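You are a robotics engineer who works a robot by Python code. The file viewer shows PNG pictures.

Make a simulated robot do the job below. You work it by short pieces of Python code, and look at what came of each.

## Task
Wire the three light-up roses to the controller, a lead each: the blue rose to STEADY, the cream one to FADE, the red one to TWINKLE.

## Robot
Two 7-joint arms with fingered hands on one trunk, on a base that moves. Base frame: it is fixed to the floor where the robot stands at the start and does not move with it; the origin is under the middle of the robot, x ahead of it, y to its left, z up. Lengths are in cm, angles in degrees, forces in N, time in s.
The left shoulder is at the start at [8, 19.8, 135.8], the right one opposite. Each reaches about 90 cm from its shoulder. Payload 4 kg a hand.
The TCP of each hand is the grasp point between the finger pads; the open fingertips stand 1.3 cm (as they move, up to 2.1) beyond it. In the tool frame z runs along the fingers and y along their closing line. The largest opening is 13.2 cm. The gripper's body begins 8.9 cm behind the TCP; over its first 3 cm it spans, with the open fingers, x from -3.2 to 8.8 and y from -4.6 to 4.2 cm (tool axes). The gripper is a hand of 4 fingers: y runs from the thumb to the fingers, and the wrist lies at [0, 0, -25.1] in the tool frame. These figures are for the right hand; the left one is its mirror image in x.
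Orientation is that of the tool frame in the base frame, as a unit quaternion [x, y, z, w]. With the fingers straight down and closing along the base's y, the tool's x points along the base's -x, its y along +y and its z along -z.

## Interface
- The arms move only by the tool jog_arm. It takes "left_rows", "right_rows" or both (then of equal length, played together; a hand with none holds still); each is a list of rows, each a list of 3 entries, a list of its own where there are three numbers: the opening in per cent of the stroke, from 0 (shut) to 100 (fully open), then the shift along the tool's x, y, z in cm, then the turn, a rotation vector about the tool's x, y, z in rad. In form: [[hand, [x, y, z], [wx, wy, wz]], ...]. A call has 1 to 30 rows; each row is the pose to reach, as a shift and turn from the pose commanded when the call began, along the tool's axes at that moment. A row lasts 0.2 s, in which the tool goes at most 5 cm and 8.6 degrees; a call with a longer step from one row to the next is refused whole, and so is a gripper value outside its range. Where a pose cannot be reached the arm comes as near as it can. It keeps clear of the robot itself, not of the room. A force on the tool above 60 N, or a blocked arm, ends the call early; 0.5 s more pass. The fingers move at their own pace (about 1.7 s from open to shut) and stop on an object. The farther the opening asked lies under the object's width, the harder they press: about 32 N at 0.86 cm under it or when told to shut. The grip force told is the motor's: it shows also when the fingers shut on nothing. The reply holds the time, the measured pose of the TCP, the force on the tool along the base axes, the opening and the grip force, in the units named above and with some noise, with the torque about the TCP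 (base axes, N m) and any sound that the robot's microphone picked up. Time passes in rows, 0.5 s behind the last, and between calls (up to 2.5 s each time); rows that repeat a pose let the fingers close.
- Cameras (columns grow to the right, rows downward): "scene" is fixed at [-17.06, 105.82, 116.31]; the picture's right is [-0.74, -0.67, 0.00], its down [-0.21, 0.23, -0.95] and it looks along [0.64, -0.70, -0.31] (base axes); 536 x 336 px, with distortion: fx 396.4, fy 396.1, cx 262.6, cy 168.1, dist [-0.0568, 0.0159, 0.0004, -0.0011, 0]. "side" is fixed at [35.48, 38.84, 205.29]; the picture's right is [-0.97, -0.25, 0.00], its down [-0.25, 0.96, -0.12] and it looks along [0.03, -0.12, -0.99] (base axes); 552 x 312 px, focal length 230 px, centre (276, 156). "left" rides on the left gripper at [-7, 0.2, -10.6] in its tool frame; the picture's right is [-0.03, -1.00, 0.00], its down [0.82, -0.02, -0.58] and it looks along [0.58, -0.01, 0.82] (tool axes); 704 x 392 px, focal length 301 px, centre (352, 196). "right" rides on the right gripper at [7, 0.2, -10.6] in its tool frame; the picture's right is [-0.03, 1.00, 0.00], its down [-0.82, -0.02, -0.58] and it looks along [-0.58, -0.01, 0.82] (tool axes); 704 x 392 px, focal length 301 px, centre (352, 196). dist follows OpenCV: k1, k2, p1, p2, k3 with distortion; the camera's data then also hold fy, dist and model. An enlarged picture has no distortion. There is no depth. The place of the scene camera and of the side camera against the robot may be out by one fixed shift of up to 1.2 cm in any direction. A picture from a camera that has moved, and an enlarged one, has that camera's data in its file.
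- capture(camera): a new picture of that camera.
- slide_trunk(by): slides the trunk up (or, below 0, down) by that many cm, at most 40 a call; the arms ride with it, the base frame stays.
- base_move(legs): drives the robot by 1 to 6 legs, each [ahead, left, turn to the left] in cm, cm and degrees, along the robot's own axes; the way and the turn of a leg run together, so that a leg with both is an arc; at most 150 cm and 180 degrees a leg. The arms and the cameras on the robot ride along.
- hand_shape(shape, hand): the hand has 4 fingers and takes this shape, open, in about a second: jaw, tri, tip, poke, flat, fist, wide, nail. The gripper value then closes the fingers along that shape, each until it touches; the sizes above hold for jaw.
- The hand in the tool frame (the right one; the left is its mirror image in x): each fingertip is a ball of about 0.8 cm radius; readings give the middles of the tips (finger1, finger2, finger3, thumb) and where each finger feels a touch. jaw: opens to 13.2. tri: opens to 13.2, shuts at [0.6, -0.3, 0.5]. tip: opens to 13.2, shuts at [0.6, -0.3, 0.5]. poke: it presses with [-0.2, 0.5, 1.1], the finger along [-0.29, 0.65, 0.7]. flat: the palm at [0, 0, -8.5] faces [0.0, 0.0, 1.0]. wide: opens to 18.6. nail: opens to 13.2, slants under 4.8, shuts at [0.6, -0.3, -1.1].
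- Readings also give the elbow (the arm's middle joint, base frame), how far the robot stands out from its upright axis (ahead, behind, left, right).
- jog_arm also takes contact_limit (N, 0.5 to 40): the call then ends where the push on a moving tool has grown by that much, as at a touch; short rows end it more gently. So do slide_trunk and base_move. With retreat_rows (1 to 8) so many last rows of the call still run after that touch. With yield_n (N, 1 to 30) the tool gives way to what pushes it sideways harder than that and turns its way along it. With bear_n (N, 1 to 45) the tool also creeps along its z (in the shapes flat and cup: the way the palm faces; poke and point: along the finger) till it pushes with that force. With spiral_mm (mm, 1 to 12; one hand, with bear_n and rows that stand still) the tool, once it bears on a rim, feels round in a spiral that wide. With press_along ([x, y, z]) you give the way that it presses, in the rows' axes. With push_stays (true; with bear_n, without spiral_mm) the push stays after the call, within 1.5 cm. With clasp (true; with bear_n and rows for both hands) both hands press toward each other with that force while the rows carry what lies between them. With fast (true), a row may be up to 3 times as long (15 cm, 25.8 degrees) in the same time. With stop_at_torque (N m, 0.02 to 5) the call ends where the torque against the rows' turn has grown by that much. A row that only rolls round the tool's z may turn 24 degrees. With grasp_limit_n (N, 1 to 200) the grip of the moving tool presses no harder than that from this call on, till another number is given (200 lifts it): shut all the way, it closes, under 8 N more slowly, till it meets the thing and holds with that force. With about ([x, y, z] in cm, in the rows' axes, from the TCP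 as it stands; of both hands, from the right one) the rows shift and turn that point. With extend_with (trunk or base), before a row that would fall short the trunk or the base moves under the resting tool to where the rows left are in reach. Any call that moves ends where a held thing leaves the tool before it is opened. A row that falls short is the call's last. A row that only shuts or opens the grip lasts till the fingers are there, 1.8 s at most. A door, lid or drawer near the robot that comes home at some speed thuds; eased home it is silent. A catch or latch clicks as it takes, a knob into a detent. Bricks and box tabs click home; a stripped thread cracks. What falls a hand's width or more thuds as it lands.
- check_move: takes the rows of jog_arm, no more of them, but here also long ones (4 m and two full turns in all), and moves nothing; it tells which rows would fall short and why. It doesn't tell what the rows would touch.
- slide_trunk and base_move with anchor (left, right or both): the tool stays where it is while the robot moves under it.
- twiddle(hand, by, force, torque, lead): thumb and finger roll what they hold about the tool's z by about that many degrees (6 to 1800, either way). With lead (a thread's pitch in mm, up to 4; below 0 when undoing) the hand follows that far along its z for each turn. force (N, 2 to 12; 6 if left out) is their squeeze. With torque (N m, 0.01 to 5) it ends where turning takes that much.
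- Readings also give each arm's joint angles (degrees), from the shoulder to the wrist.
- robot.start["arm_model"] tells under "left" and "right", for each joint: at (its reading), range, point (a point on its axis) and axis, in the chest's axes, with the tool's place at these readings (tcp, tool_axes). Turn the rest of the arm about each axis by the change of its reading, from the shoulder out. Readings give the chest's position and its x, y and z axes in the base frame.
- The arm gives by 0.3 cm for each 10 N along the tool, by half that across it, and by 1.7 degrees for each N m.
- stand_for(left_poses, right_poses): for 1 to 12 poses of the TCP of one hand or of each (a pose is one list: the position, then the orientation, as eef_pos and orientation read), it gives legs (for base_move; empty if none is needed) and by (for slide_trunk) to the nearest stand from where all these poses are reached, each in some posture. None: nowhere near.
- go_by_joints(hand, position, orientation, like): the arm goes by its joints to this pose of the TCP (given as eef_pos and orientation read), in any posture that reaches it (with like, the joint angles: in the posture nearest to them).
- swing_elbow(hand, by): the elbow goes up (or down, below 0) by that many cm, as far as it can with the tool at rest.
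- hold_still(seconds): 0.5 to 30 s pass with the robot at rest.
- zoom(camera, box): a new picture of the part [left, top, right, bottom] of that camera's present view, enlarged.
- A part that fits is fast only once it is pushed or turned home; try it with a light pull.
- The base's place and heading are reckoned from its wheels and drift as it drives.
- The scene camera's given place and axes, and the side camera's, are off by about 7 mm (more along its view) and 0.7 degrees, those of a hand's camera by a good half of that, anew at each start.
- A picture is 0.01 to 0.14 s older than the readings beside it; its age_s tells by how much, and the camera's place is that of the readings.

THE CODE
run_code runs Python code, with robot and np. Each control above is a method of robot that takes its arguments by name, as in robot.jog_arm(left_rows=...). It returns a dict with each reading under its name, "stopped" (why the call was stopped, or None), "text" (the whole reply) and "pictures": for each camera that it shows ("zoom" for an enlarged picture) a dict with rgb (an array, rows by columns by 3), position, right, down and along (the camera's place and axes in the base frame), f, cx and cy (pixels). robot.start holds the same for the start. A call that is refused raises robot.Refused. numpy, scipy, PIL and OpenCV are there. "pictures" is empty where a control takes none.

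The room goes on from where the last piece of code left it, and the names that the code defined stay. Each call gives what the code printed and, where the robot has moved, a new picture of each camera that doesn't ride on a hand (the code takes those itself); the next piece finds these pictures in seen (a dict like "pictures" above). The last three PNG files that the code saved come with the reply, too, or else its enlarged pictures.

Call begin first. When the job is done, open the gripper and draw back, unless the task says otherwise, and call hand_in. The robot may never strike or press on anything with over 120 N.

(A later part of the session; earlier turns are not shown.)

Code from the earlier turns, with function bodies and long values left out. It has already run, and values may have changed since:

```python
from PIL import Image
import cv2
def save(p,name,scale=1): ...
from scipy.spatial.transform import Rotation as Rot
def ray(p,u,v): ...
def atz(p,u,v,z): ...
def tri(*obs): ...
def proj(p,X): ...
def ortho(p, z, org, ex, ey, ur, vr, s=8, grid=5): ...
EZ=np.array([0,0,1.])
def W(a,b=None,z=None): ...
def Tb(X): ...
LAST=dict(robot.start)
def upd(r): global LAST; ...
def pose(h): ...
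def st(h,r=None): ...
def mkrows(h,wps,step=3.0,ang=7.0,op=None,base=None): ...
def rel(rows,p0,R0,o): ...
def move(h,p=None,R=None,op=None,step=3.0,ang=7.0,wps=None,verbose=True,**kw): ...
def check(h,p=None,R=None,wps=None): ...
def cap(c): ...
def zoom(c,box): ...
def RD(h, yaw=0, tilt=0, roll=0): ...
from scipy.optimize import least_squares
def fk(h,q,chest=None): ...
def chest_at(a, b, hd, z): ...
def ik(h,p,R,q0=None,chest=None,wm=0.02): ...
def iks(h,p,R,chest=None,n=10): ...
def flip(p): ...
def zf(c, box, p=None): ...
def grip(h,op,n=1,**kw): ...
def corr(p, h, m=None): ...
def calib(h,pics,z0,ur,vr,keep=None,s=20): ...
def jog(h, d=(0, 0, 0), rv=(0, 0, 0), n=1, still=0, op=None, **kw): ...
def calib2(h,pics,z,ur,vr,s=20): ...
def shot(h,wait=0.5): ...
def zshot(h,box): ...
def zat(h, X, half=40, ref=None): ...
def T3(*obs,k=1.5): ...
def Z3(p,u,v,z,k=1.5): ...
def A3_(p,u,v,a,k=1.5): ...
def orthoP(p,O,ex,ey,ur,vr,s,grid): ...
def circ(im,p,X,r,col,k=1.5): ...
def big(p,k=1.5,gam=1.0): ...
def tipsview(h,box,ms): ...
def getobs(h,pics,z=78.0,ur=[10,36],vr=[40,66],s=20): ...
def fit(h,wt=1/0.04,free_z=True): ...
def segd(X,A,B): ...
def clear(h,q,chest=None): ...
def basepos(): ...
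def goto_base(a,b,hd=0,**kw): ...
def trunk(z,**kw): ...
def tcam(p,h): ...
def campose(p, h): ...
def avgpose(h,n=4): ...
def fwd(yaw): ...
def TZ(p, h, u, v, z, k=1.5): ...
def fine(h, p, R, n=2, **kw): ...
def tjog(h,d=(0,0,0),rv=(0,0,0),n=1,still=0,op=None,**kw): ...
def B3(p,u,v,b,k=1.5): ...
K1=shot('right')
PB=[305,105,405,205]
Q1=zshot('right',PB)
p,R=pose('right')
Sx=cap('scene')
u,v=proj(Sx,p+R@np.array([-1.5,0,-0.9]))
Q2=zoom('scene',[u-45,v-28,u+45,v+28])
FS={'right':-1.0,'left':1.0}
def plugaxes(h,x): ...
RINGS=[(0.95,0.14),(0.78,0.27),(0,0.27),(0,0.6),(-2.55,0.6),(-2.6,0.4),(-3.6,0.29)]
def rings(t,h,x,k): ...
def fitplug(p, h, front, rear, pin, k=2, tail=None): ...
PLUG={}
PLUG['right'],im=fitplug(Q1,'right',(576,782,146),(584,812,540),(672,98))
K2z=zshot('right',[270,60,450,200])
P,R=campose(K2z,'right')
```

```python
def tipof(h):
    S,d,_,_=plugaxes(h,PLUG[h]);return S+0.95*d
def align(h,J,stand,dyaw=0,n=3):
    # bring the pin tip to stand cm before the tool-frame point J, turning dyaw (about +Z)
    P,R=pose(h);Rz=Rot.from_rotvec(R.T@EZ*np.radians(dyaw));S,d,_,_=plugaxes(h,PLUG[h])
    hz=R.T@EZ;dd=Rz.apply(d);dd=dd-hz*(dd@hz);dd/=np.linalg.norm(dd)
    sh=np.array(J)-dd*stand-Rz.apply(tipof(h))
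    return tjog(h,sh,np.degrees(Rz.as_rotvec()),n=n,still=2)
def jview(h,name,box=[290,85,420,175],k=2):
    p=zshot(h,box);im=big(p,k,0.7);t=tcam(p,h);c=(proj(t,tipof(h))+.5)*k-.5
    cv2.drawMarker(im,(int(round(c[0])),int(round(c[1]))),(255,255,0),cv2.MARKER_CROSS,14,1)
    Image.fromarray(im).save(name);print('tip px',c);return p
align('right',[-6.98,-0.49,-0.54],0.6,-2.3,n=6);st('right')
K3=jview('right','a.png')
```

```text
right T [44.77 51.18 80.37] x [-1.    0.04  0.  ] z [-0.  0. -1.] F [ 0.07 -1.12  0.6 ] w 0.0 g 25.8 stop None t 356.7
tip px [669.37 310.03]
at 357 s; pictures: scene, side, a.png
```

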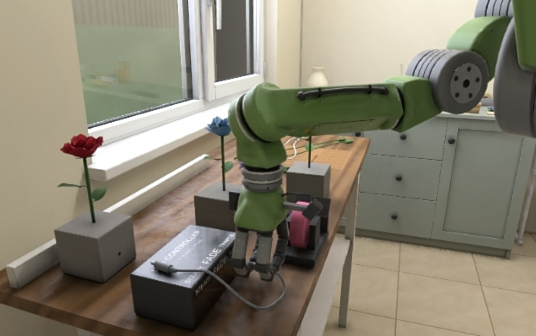

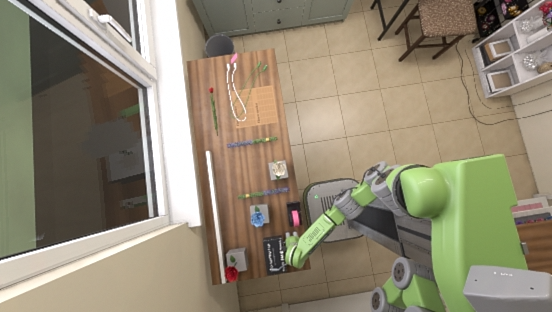

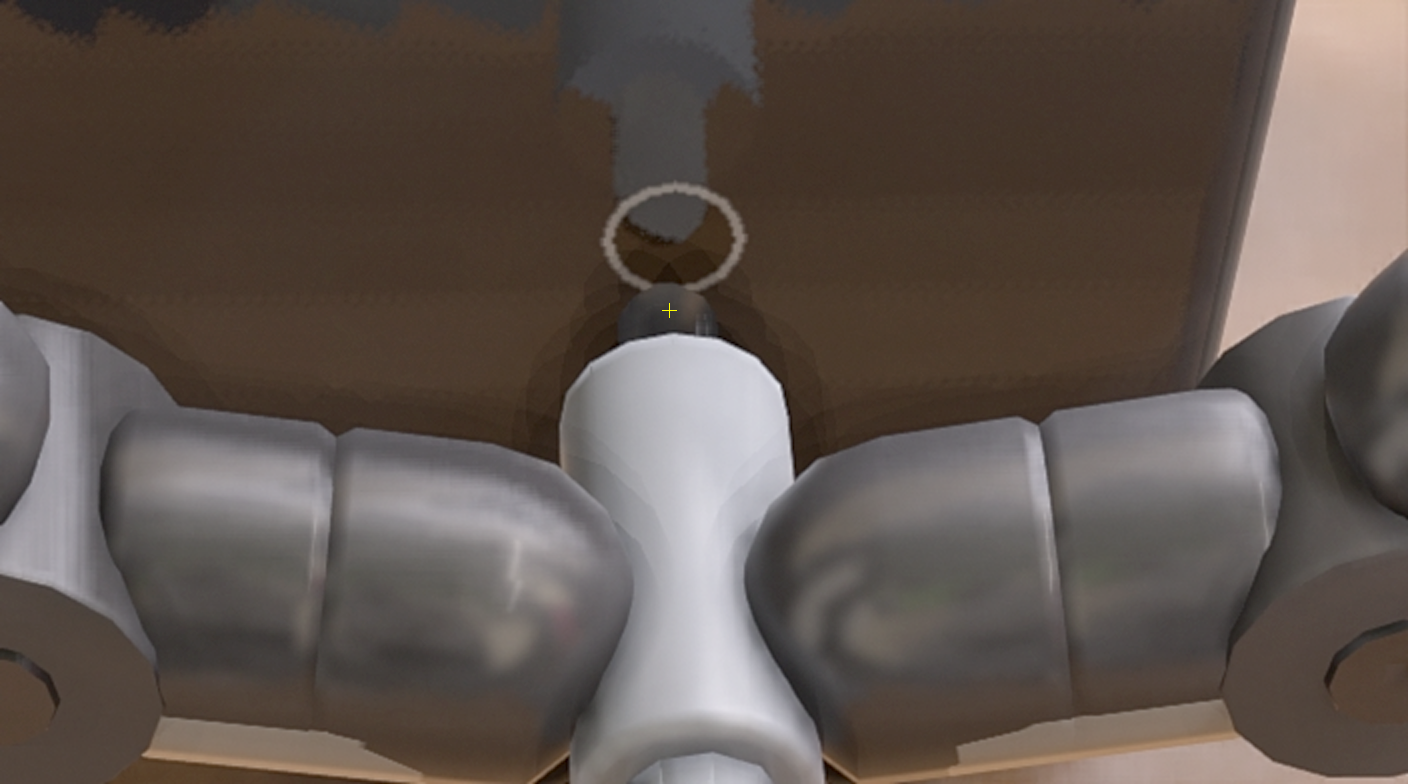

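```python
def adv(h,d,lat=0,up=0,still=3,n=1,**kw):
    # d forward along the plug (level), lat to the left, up
    P,R=pose(h);_,dd,_,_=plugaxes(h,PLUG[h]);hz=R.T@EZ;dd=dd-hz*(dd@hz);dd/=np.linalg.norm(dd);l=np.cross(hz,dd)
    r=tjog(h,d*dd+lat*l+up*hz,n=n,still=still,**kw)
    F=Tb(r.get(h+'_mean force',r[h+'_wrist_force']))
    snd=[x for x in r['text'].split('\n') if 'sound' in x.lower() or 'click' in x.lower() or 'heard' in x.lower()]
    print('T',Tb(pose(h)[0]),'F',F,'g',r[h+'_gripper_force'],r['stopped'] or '',snd or '')
    return F
adv('right',0.15,-0.05,0.18)
K4=jview('right','a.png')
for i in range(5):
    F=adv('right',0.15)
    if F[0]<-3: break
K5=jview('right','b.png')
```

```text
T [44.98 51.07 80.49] F [0.11 0.26 0.13] g 25.3  
tip px [669.37 310.03]
T [45.12 51.12 80.61] F [ 0.2   0.22 -0.01] g 26.1  
T [45.41 51.17 80.6 ] F [-0.82  1.   -0.87] g 26.5  
T [45.46 51.1  80.54] F [-2.92  0.25  0.26] g 25.6  
T [45.45 51.06 80.59] F [-3.83  0.45 -0.41] g 25.9  
tip px [669.37 310.03]
at 363 s; pictures: scene, side, a.png, b.png
```

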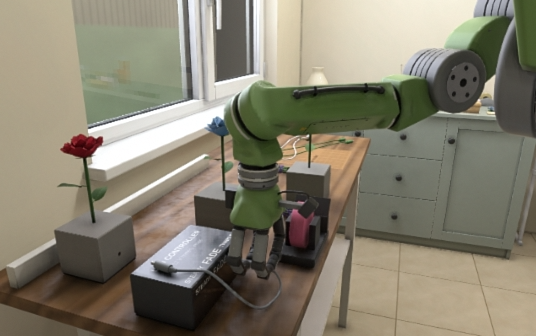

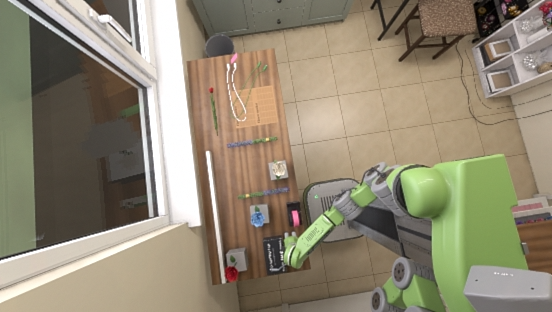

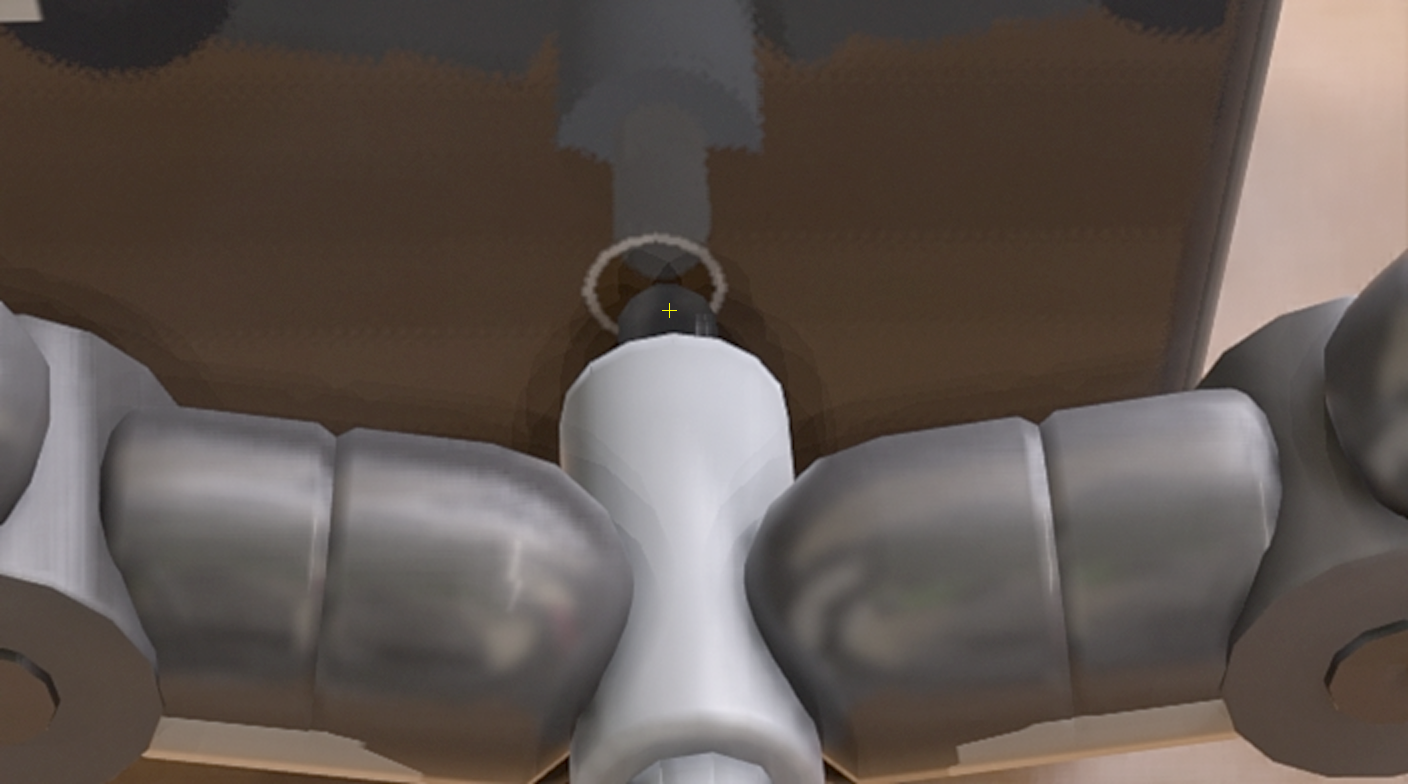

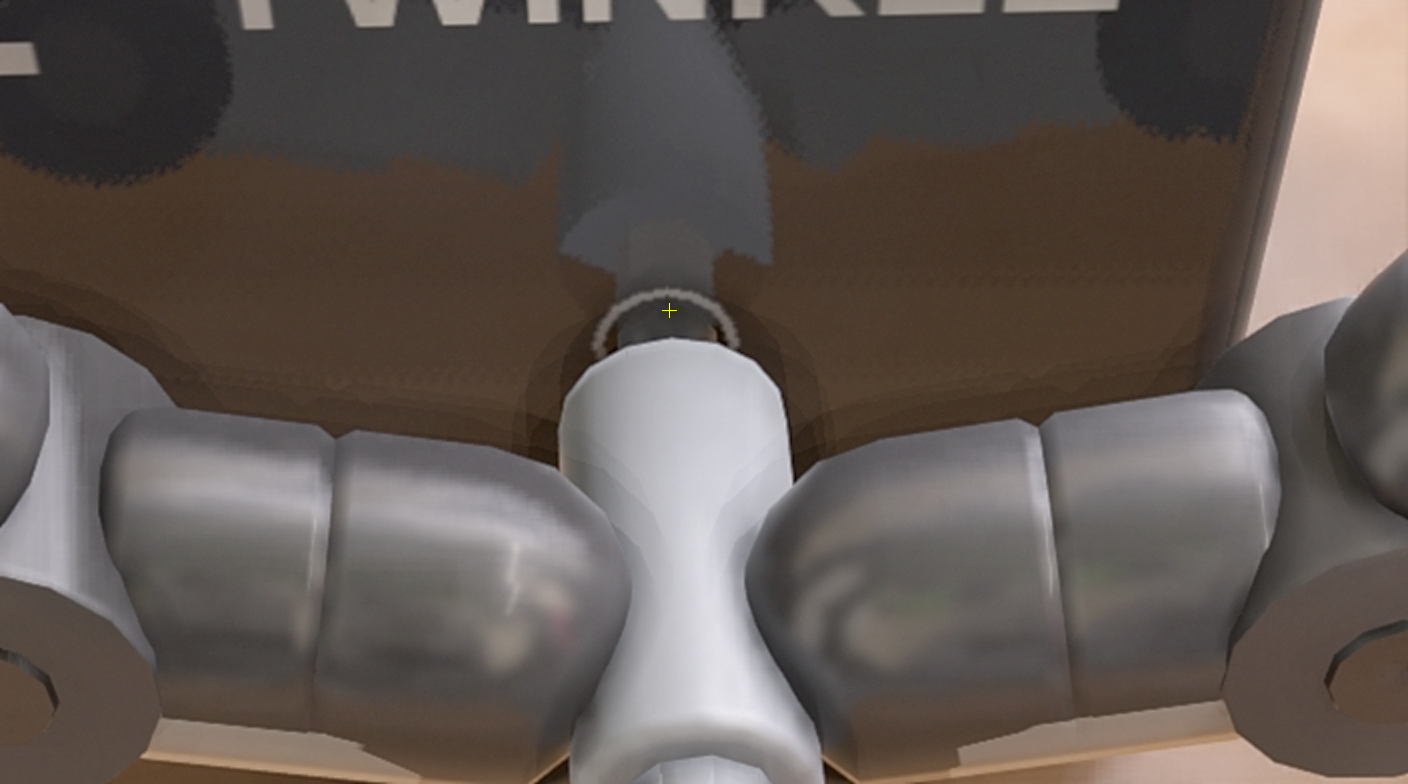

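```python
for i in range(8):
    F=adv('right',0.15)
    if F[0]<-9: break
K6=jview('right','a.png')
print(LAST['text'][-500:])
```

```text
T [45.58 51.14 80.57] F [-4.46  0.89 -0.28] g 26.1  
T [45.61 51.1  80.66] F [-5.84  0.06  0.12] g 25.9  
T [45.83 51.02 80.57] F [-5.99  0.11 -0.34] g 26.0  
T [45.96 51.11 80.62] F [-6.63 -0.78  0.07] g 26.2  
T [46.14 51.02 80.47] F [-5.62 -1.13 -0.75] g 25.9  
T [46.28 50.92 80.55] F [-6.45 -0.99 -0.29] g 25.8  
T [46.32 50.94 80.57] F [-7.21 -0.76  0.28] g 25.8  
T [46.58 51.06 80.47] F [-6.17 -1.68 -1.12] g 26.2  
tip px [669.37 310.03]
0.64, -1.01]]
right_touch: [-, [-1.88, 0.53, -0.81], [-2.06, -0.58, -0.77], -]
right_joint angles: [-33.9, -12.5, 54.2, 47.0, 34.5, -108.1, -19.0]
right_elbow: [6.28, 39.61, 109.89]
right joints allow a turn about the tool's z of: [200.0, -160.0]
trunk travel left (down, up): [-77.9, 6.1]
robot x, y, heading: [-14.36, 45.83, 23.1]
stands out: [47.5, 27.5, 42.7, 29.8]
chest position: [-14.25, 46.27, 136.65]
chest axes: [[0.9187, 0.3949, -0.0004], [-0.3949, 0.9187, -0.0006], [0.0001, 0.0007, 1.0]]
at 370 s; pictures: scene, side, a.png
```

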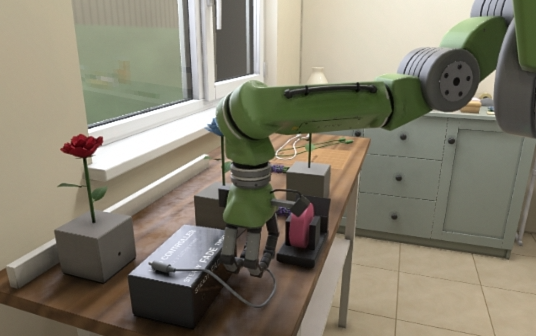

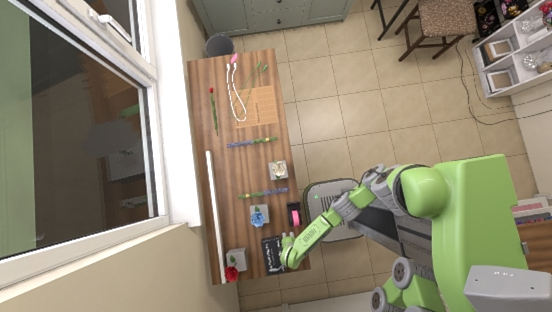

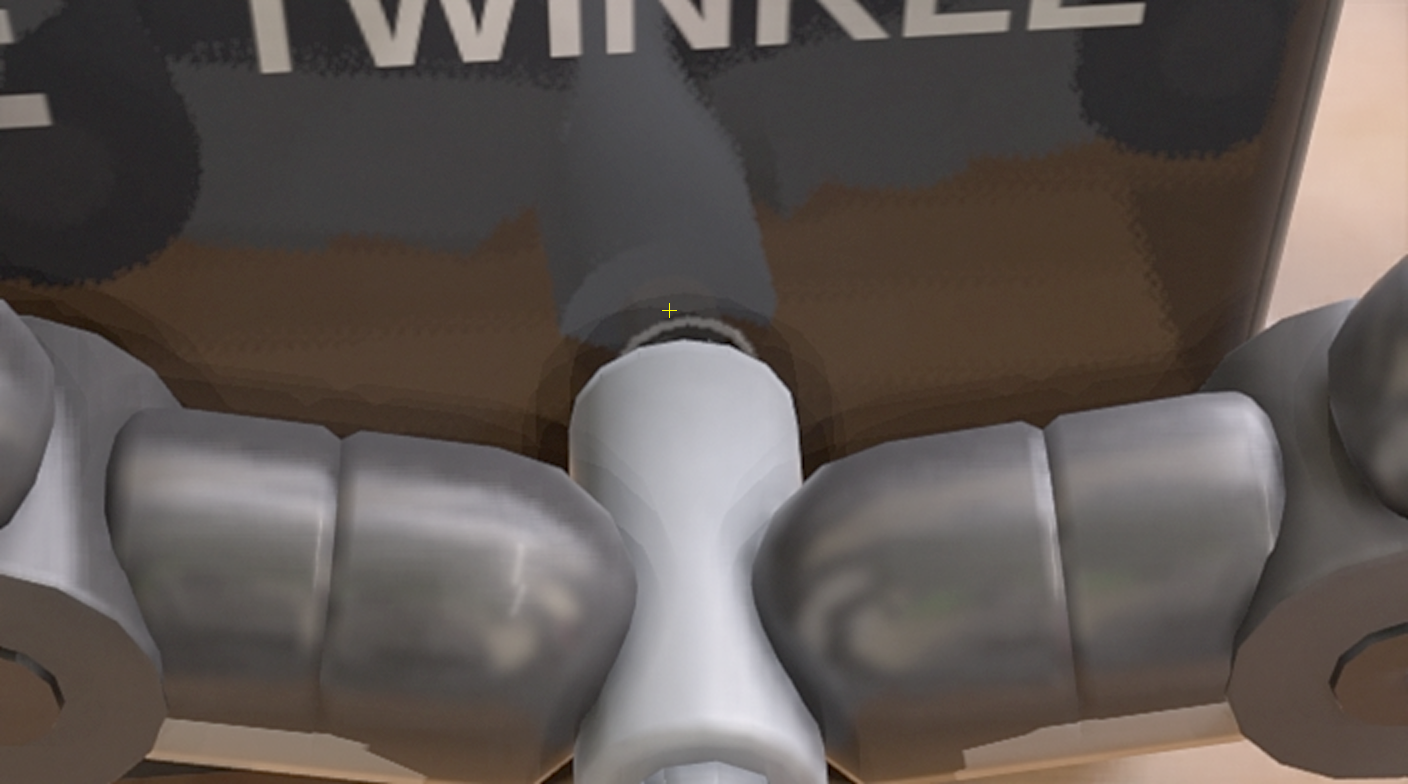

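```python
adv('right',-0.2)
for a,b,z,yaw,tilt in[(58.5,54,86,90,-45),(58.5,54,86,90,-35),(58,62,98,90,-45),(52,72,110,60,-20)]:
    q,e,mg=ik('left',W(a,b,z),RD('left',yaw,tilt),[0,10,50,40,60,-110,30]);print(np.round(q),round(e,2),round(mg),clear('left',q),Tb(fk('left',q)[2][3]))
st('left');print(LAST['left_joint angles'])
wps=[(W(50,82,118),RD('left',0,20)),(W(52,78,108),RD('left',60,-20)),(W(57,66,98),RD('left',90,-45)),(W(58.5,54,88),RD('left',90,-45))]
print(check('left',wps=wps))
Zt=zoom('side',[235,225,310,290]);save(Zt,'a.png',1.6)
```

```text
T [46.58 51.07 80.5 ] F [-2.17 -2.44 -1.59] g 25.6  
[   5.    4.   42.   36.   79. -107.   26.] 0.0 34 {'cream': np.float64(36.3), 'blue': np.float64(15.4), 'red': np.float64(8.5)} [ 28.76  69.36 111.09]
[   0.    2.   46.   40.   69. -107.   33.] 0.0 38 {'cream': np.float64(35.8), 'blue': np.float64(14.9), 'red': np.float64(7.5)} [ 28.15  68.18 111.31]
[  14.   -2.   64.   36.   95. -134.   45.] 0.0 30 {'cream': np.float64(42.2), 'blue': np.float64(20.0), 'red': np.float64(8.6)} [ 28.27  72.07 115.25]
[  14.    8.   95.    2.   91. -164.   36.] 3.87 0 {'cream': np.float64(51.5), 'blue': np.float64(30.6), 'red': np.float64(17.8)} [ 30.06  72.46 127.22]
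left T [ 42.68  84.32 126.21] x [0.58 0.   0.82] z [ 0.82  0.01 -0.58] F [0.43 0.25 0.3 ] w 3.88 g 0.0 stop None t 370.9
[61.0, -38.7, 82.6, 114.0, 110.2, -147.5, -51.0]
left hand would fall short: row 2, 3, 4, 5, 6, 7 (row 2: joint 3, 6 at its end (1 is at the shoulder); short by 4.5 cm and 15.0 degrees; another posture of the arm reaches the last pose; with extend_with the robot looks for a place from which the rows are in reach)
left fingertips at the last pose, as now bent (base frame): [[35.7, 72.2, 89.0], [34.7, 74.5, 86.5], [29.6, 72.3, 86.5], [30.7, 70.0, 89.0]]
at 371 s; pictures: scene, side, a.png
```

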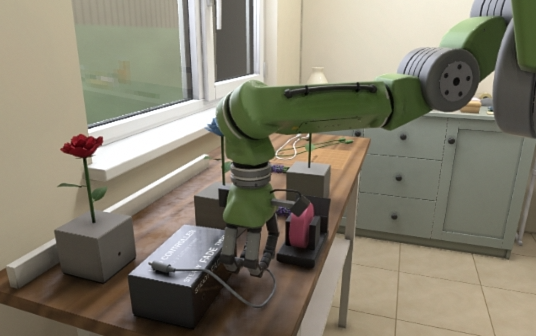

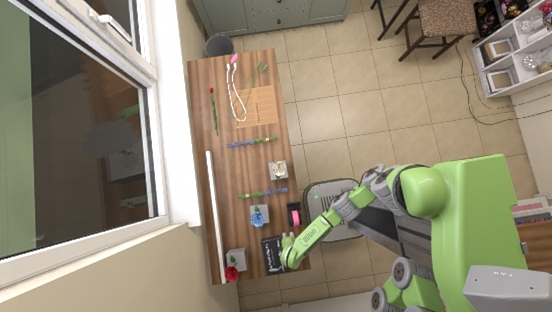

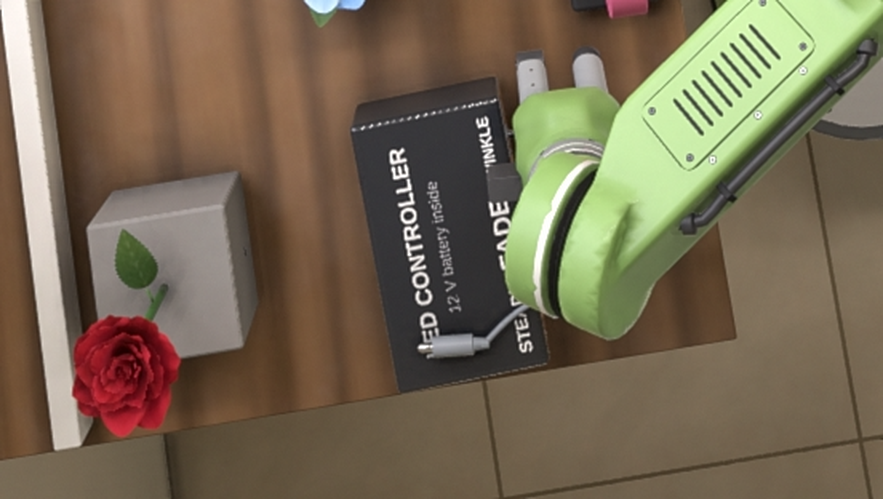

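```python
wps=[(W(56,86,104),RD('left',0,35)),(W(56,82,97),RD('left',45,0)),(W(57,72,95),RD('left',90,-40))]
c=check('left',wps=wps);print(c)
if c.startswith('every'):
    move('left',wps=wps,op=2,step=2.5)
    print(LAST['left_joint angles'],LAST['stands out']);st('right')
    L1=shot('left');save(L1,'a.png',1.5)
```

```text
every row is in reach
left fingertips at the last pose, as now bent (base frame): [[27.3, 88.1, 95.9], [26.2, 90.6, 93.6], [21.0, 88.4, 93.6], [22.2, 85.9, 95.9]]
left T [56.94 72.02 95.16] x [-0.    0.76 -0.65] z [-0.   -0.65 -0.76] F [0.12 0.28 0.2 ] w 0.23 g 0.1 stop None t 378.9
[24.9, 2.3, 66.1, 23.8, 89.8, -137.3, 33.7] [57.9, 27.5, 46.0, 29.9]
right T [46.56 51.11 80.5 ] x [-1.    0.04  0.  ] z [-0. -0. -1.] F [ 0.59 -3.19 -1.  ] w 0.0 g 26.2 stop None t 378.9
at 380 s; pictures: scene, side, a.png
```

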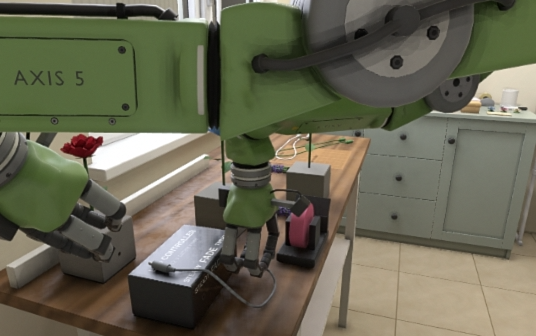

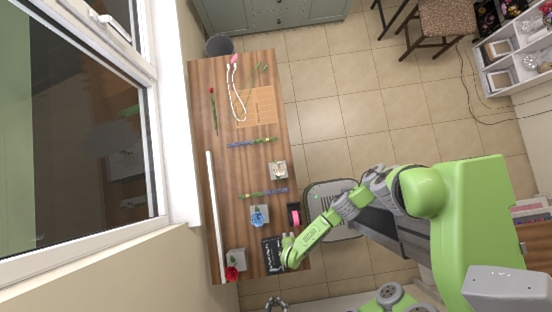

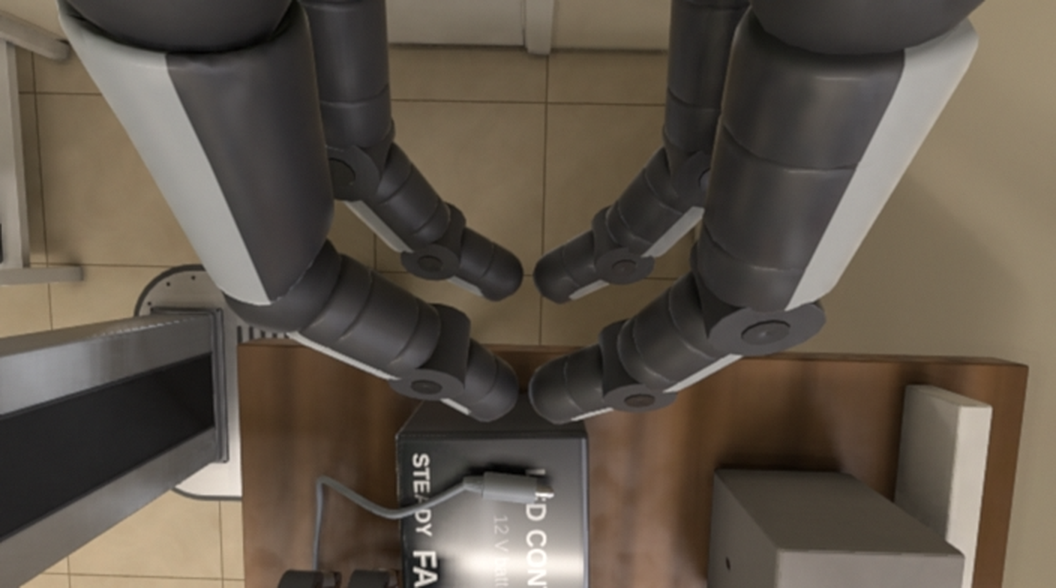

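```python
RL=RD('left',90,-40)
print(check('left',wps=[(W(58.2,58,92),RL),(W(58.2,51.8,89),RL),(W(58.2,51.8,87),RL)]))
move('left',wps=[(W(58.2,58,92),RL),(W(58.2,51.8,89.3),RL)],step=1.0,contact_limit=5)
st('right')
save(shot('left'),'a.png',1.5);save(zoom('scene',[100,140,320,335]),'b.png',1.6)
```

```text
every row is in reach
left fingertips at the last pose, as now bent (base frame): [[34.7, 69.3, 87.7], [33.6, 71.7, 85.3], [31.9, 71.1, 85.4], [33.0, 68.6, 87.7]]
left T [58.2  51.65 89.13] x [-0.01  0.77 -0.64] z [ 0.   -0.64 -0.77] F [-0.11  0.26 -0.5 ] w 0.23 g 0.0 stop None t 389.1
right T [46.55 51.12 80.51] x [-1.    0.04  0.  ] z [-0. -0. -1.] F [ 0.42 -1.05 -0.5 ] w 0.0 g 26.2 stop None t 389.1
at 390 s; pictures: scene, side, a.png, b.png
```

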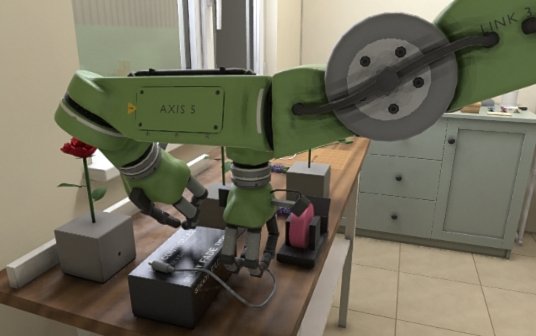

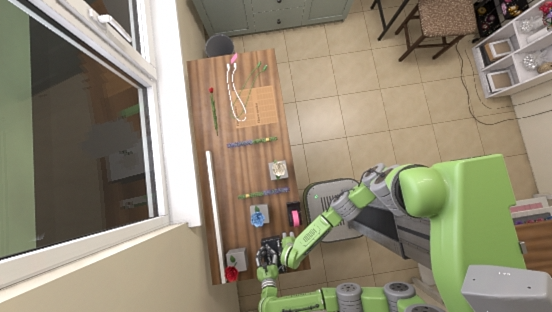

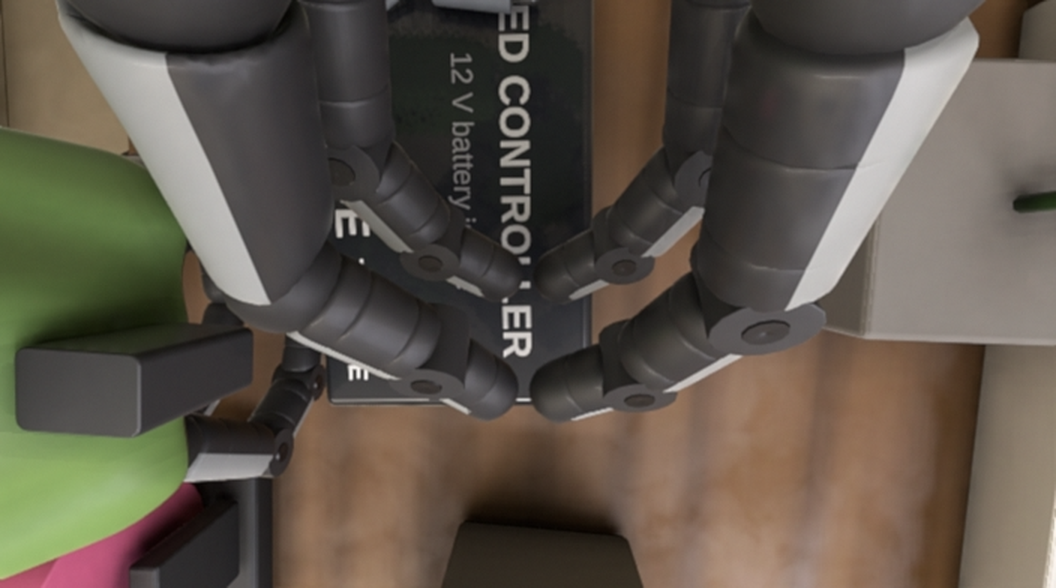

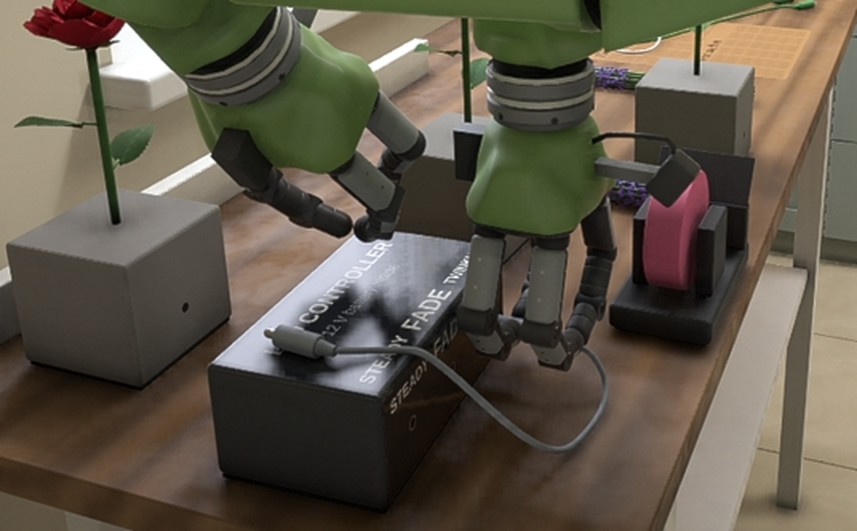

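```python
def press(h,F,d=(0,0,-1),step=0.3,maxn=20):
    d=np.array(d,float)
    for i in range(maxn):
        r=jog(h,d*step,still=3);f=Tb(r[h+'_mean force'])
        print('  press',Tb(pose(h)[0]),f,r['stopped'] or '')
        if -f@d>F or r['stopped']: break
    return f
jog('left',(-0.6,0,-1.2),n=3)
press('left',19);print(LAST.get('left_touch'));st('right')
K7=jview('right','a.png',box=[230,40,480,210],k=1.5)
```

```text
press [57.62 51.86 87.73] [-0.25  0.06 -0.09] 
  press [57.77 51.76 87.43] [-0.25 -0.31  4.62] 
  press [57.77 51.75 87.42] [-1.25  0.2  10.15] 
  press [57.8  51.75 87.41] [-3.23  0.29 17.01] 
  press [57.82 51.81 87.45] [-5.44  0.15 23.95] 
[None, [2.32, 0.77, 1.38], [2.29, -0.81, 1.49], None]
right T [46.54 50.97 80.55] x [-1.    0.04  0.01] z [-0.01 -0.   -1.  ] F [ 3.16 -1.25 -4.1 ] w 0.0 g 26.1 stop None t 396.1
tip px [513.61 278.08]
at 396 s; pictures: scene, side, a.png
```

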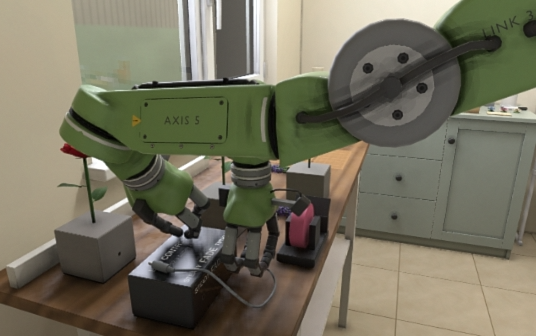

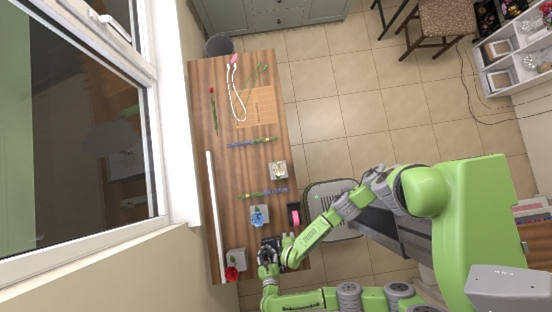

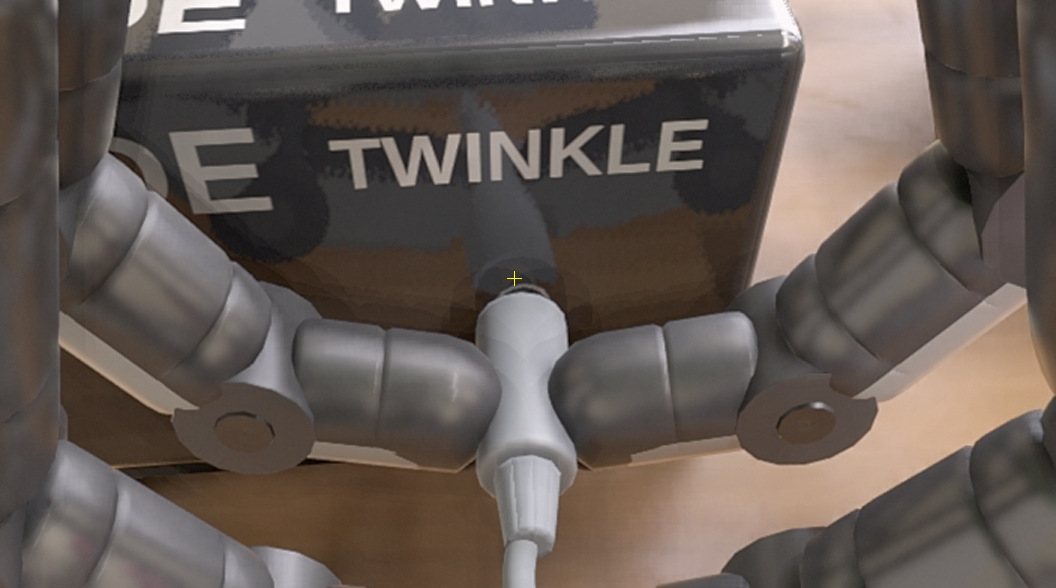

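```python
A=TZ(K7,'right',150,68,84.6);B=TZ(K7,'right',790,36,84.6);fy=np.degrees(np.arctan2(A[0]-B[0],A[1]-B[1]));print(A,B,fy)
def turn_about(h,X,dyaw,n=2):
    P,R=pose(h);Rz=Rot.from_rotvec(R.T@EZ*np.radians(dyaw));X=np.array(X,float)
    return tjog(h,X-Rz.apply(X),np.degrees(Rz.as_rotvec()),n=n,still=3)
r=turn_about('right',[-4.1,0,-0.7],float(np.clip(fy-0.5,0,6)));print(Tb(r['right_mean force']))
F=adv('right',0.1,0,-0.08)
for i in range(10):
    F=adv('right',0.13,float(np.clip(F[1]*0.015,-.05,.05)),float(np.clip(F[2]*0.02,-.06,.06)))
    if F[0]<-13: break
st('left')
K8=jview('right','a.png')
```

```text
[-4.39  4.1  -3.88] [-4.86 -3.16 -3.87] 3.6835028881253256
[ 2.71 -2.04 -1.7 ]
T [46.55 50.69 80.73] F [-0.95 -1.22 -1.27] g 26.4  
T [46.55 50.78 80.67] F [-4.58 -0.56 -0.09] g 25.4  
T [46.57 50.77 80.66] F [-6.97 -0.56 -0.16] g 25.9  
T [46.53 50.79 80.56] F [-8.55 -0.89  0.36] g 25.6  
T [46.67 50.77 80.66] F [-10.26  -0.15   0.5 ] g 26.1  
T [46.84 50.82 80.58] F [-9.01 -1.01 -0.51] g 26.1  
T [47.05 50.81 80.61] F [-8.28 -0.27  0.17] g 26.2  ['heard: snap']
T [47.16 50.79 80.57] F [-9.54  0.43  0.4 ] g 25.3  
T [47.18 50.78 80.56] F [-12.75   0.03   0.99] g 26.1  
T [47.2  50.77 80.57] F [-14.45  -0.34   0.36] g 26.0  
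left T [57.81 51.83 87.46] x [ 0.    0.77 -0.64] z [ 0.01 -0.64 -0.77] F [ 0.64  0.49 18.6 ] w 0.24 g 0.1 stop None t 407.6
tip px [669.37 310.03]
at 408 s; pictures: scene, side, a.png
```

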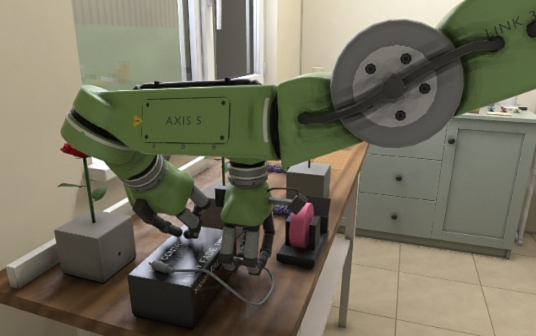

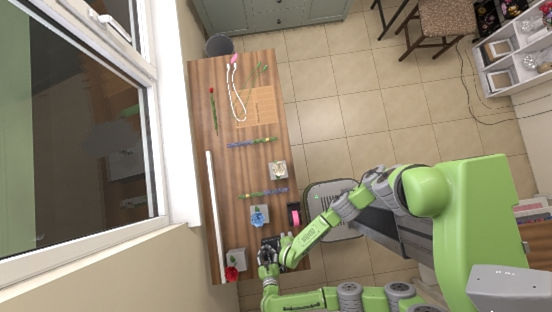

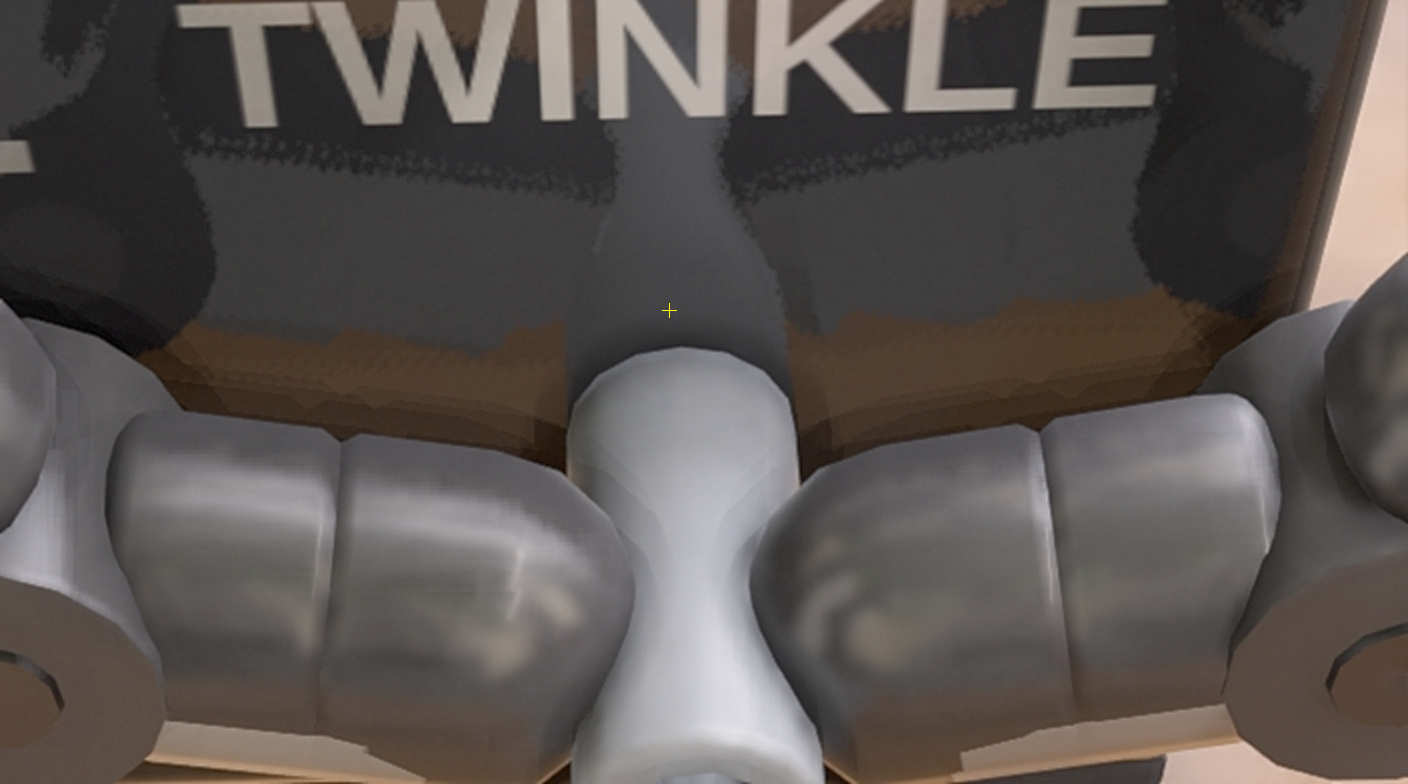

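```python
F=adv('right',-0.45,n=2)
for i in range(4):
    if F[0]>2: break
    F=adv('right',-0.12)
jview('right','a.png')
while F[0]>1: F=adv('right',0.08)
r=grip('right',17,n=3);st('right');print(r['right_fingertips'],r.get('right_touch'))
r=jog('right',(-0.3,0,3),n=6,contact_limit=4);st('right')
save(zshot('right',[200,100,510,330]),'b.png',1.5)
```

```text
T [47.18 50.77 80.59] F [-5.42  0.19 -1.63] g 26.3  
T [47.17 50.75 80.62] F [-2.58  0.67 -3.28] g 25.5  
T [47.15 50.77 80.61] F [ 0.29  0.12 -1.68] g 25.8  
T [47.03 50.74 80.59] F [ 4.26 -1.21 -2.49] g 26.0  
tip px [669.37 310.03]
T [47.03 50.74 80.59] F [ 4.23 -1.06 -2.55] g 26.4  
T [47.04 50.74 80.54] F [ 2.12 -1.39 -0.05] g 26.2  
T [47.05 50.71 80.54] F [-1.5   0.64 -0.61] g 26.1  
right T [47.25 50.85 80.7 ] x [-1.   -0.01  0.01] z [-0.01 -0.   -1.  ] F [0.21 0.24 0.1 ] w 2.29 g 0.0 stop None t 416.1
[[1.82, 2.02, -1.17], [-1.8, 2.02, -1.15], [-1.75, -1.9, -1.11], [1.82, -1.92, -1.16]] None
right T [46.97 50.9  83.55] x [-1.   -0.01  0.01] z [-0.01 -0.   -1.  ] F [-0.83  0.35  0.3 ] w 2.29 g 0.1 stop None t 417.9
at 418 s; pictures: scene, side, a.png, b.png
```

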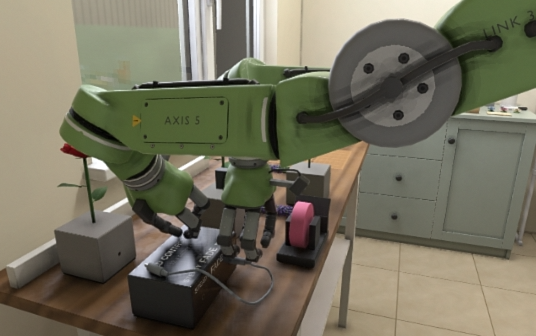

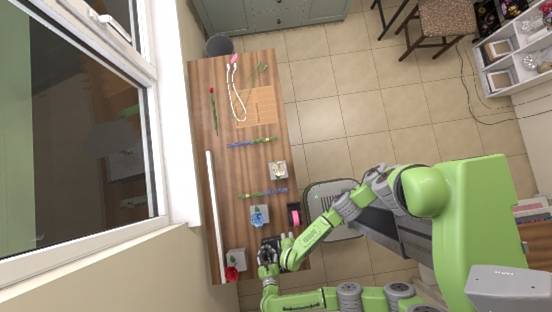

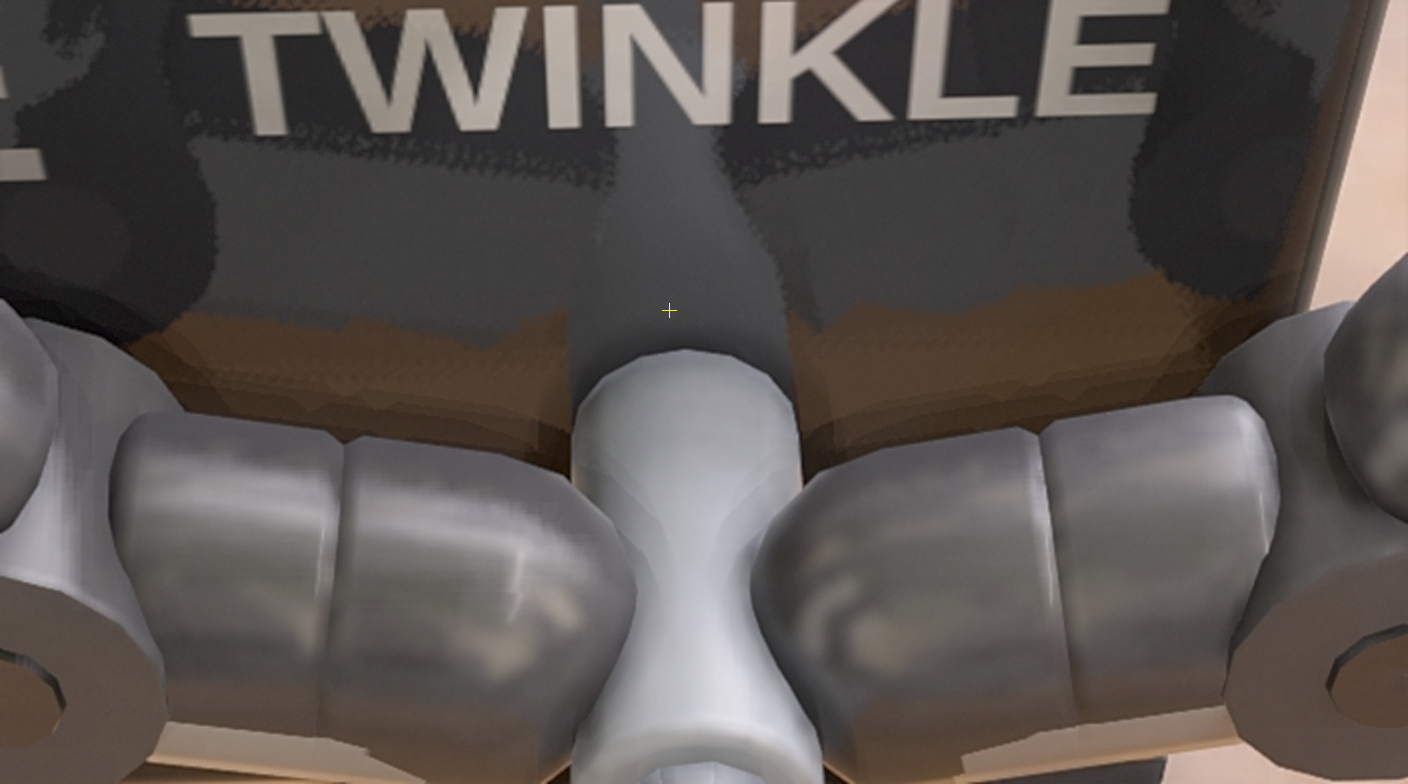

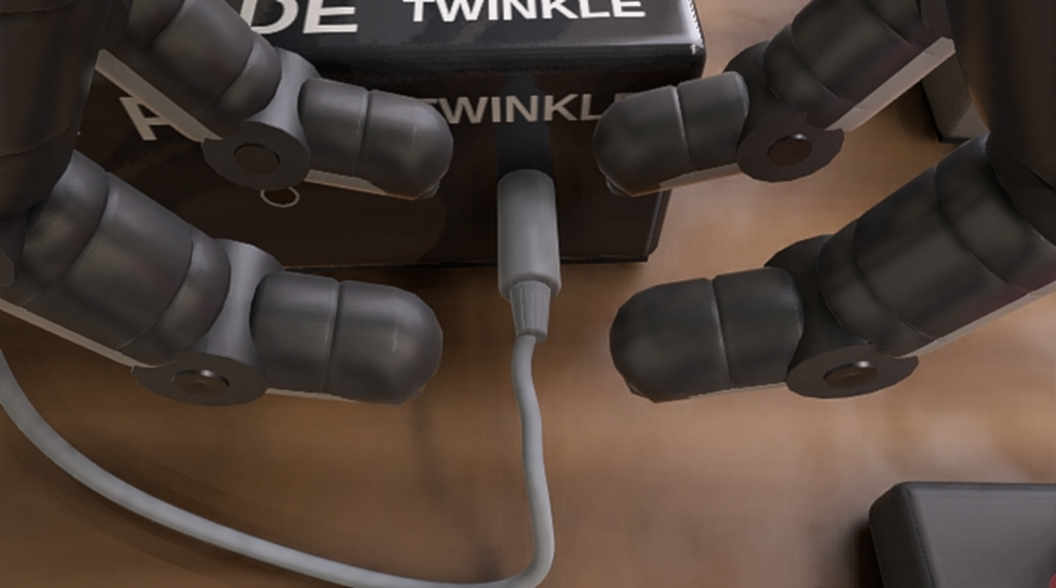

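```python
jog('left',(0,0,1.5),n=4);jog('left',(0,0,3),n=3)
move('left',wps=[(W(57,66,98),RL),(W(55,76,100),RD('left',80,-25))],step=2)
move('right',wps=[(W(44,51,90),RD('right')),(W(46,48,99),RD('right'))],step=1.5)
goto_base(6,61);print(LAST['stands out']);st('left');st('right')
trunk(131,anchor='both');st('left');st('right')
move('right',W(51,60,96),RD('right'),step=1.5)
M1=shot('right');save(M1,'a.png',1.5)
```

```text
left T [55.06 75.99 99.85] x [ 0.16  0.89 -0.43] z [-0.07 -0.42 -0.91] F [ 0.09 -0.04  0.3 ] w 0.22 g 0.0 stop None t 424.3
right T [45.72 47.87 98.97] x [-1. -0. -0.] z [ 0. -0. -1.] F [ 0.74 -0.32  0.7 ] w 2.29 g 0.0 stop None t 427.9
base [ 6.09 61.08 -0.1 ] None
[58.2, 27.5, 45.0, 31.4]
left T [56.24 89.3  99.81] x [ 0.16  0.89 -0.43] z [-0.07 -0.42 -0.9 ] F [ 0.33 -0.25  0.2 ] w 0.22 g 0.1 stop None t 429.8
right T [47.05 61.3  98.97] x [-1. -0. -0.] z [ 0. -0. -1.] F [-0.67 -0.04  0.7 ] w 2.29 g 0.1 stop None t 429.8
chest 135.4 None
left T [ 56.26  89.11 100.02] x [ 0.16  0.89 -0.43] z [-0.07 -0.42 -0.91] F [-0.21  0.53  0.  ] w 0.22 g 0.0 stop None t 432.2
right T [47.02 61.02 99.01] x [-1. -0.  0.] z [ 0.  0. -1.] F [-0.56  0.46  1.4 ] w 2.29 g 0.0 stop None t 432.2
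right T [51.04 59.95 96.05] x [-1. -0.  0.] z [-0. -0. -1.] F [ 0.09 -0.8  -0.3 ] w 2.29 g 0.1 stop None t 433.5
at 434 s; pictures: scene, side, a.png
```

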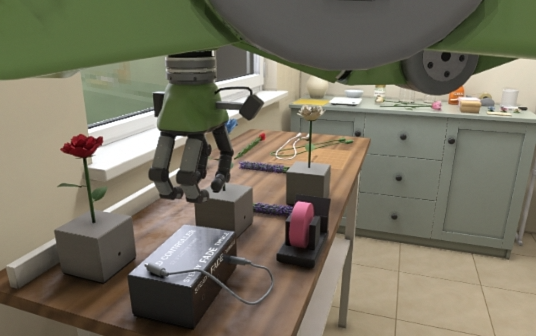

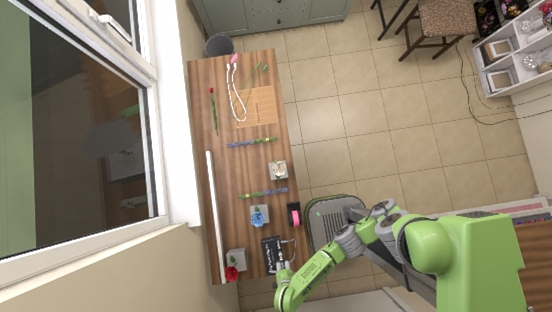

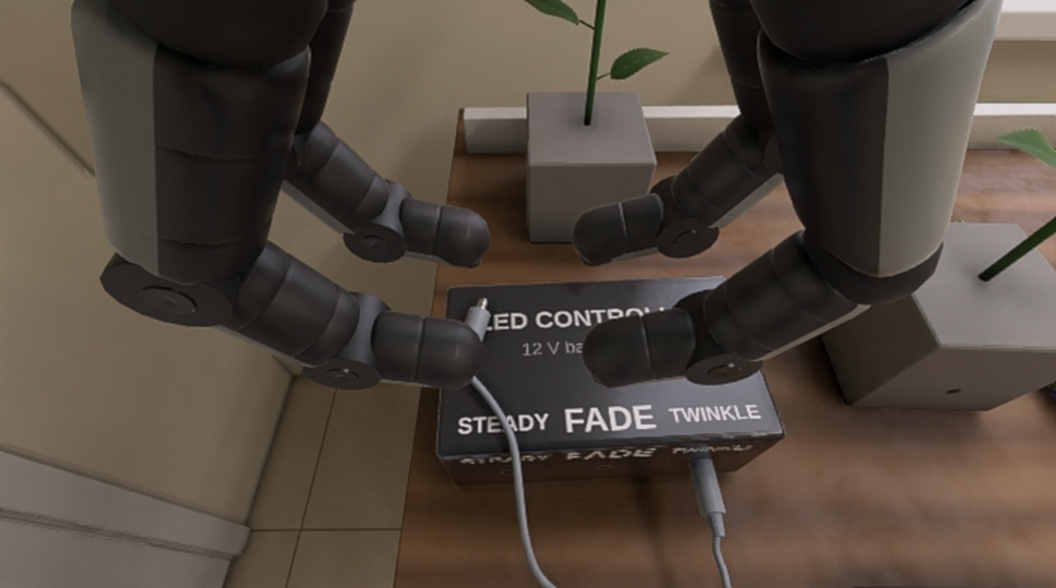

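```python
ZC=84.7
pts=[Z3(M1,*uv,ZC+.6) for uv in[(486,299),(482,313),(470,350)]];print(pts)
move('right',W(54.5,62.8,89.5),RD('right',-10),op=24,step=1.0)
M2=shot('right');M2z=zshot('right',[230,130,480,330]);Image.fromarray(big(M2z,1.5,0.75)).save('a.png')
```

```text
[array([58.93, 62.34, 85.3 ]), array([57.98, 62.53, 85.3 ]), array([55.68, 63.07, 85.3 ])]
right T [54.49 62.71 89.39] x [-0.98  0.18  0.  ] z [-0. -0. -1.] F [ 0.28  0.64 -0.1 ] w 2.96 g 0.0 stop None t 436.0
at 436 s; pictures: scene, side, a.png
```

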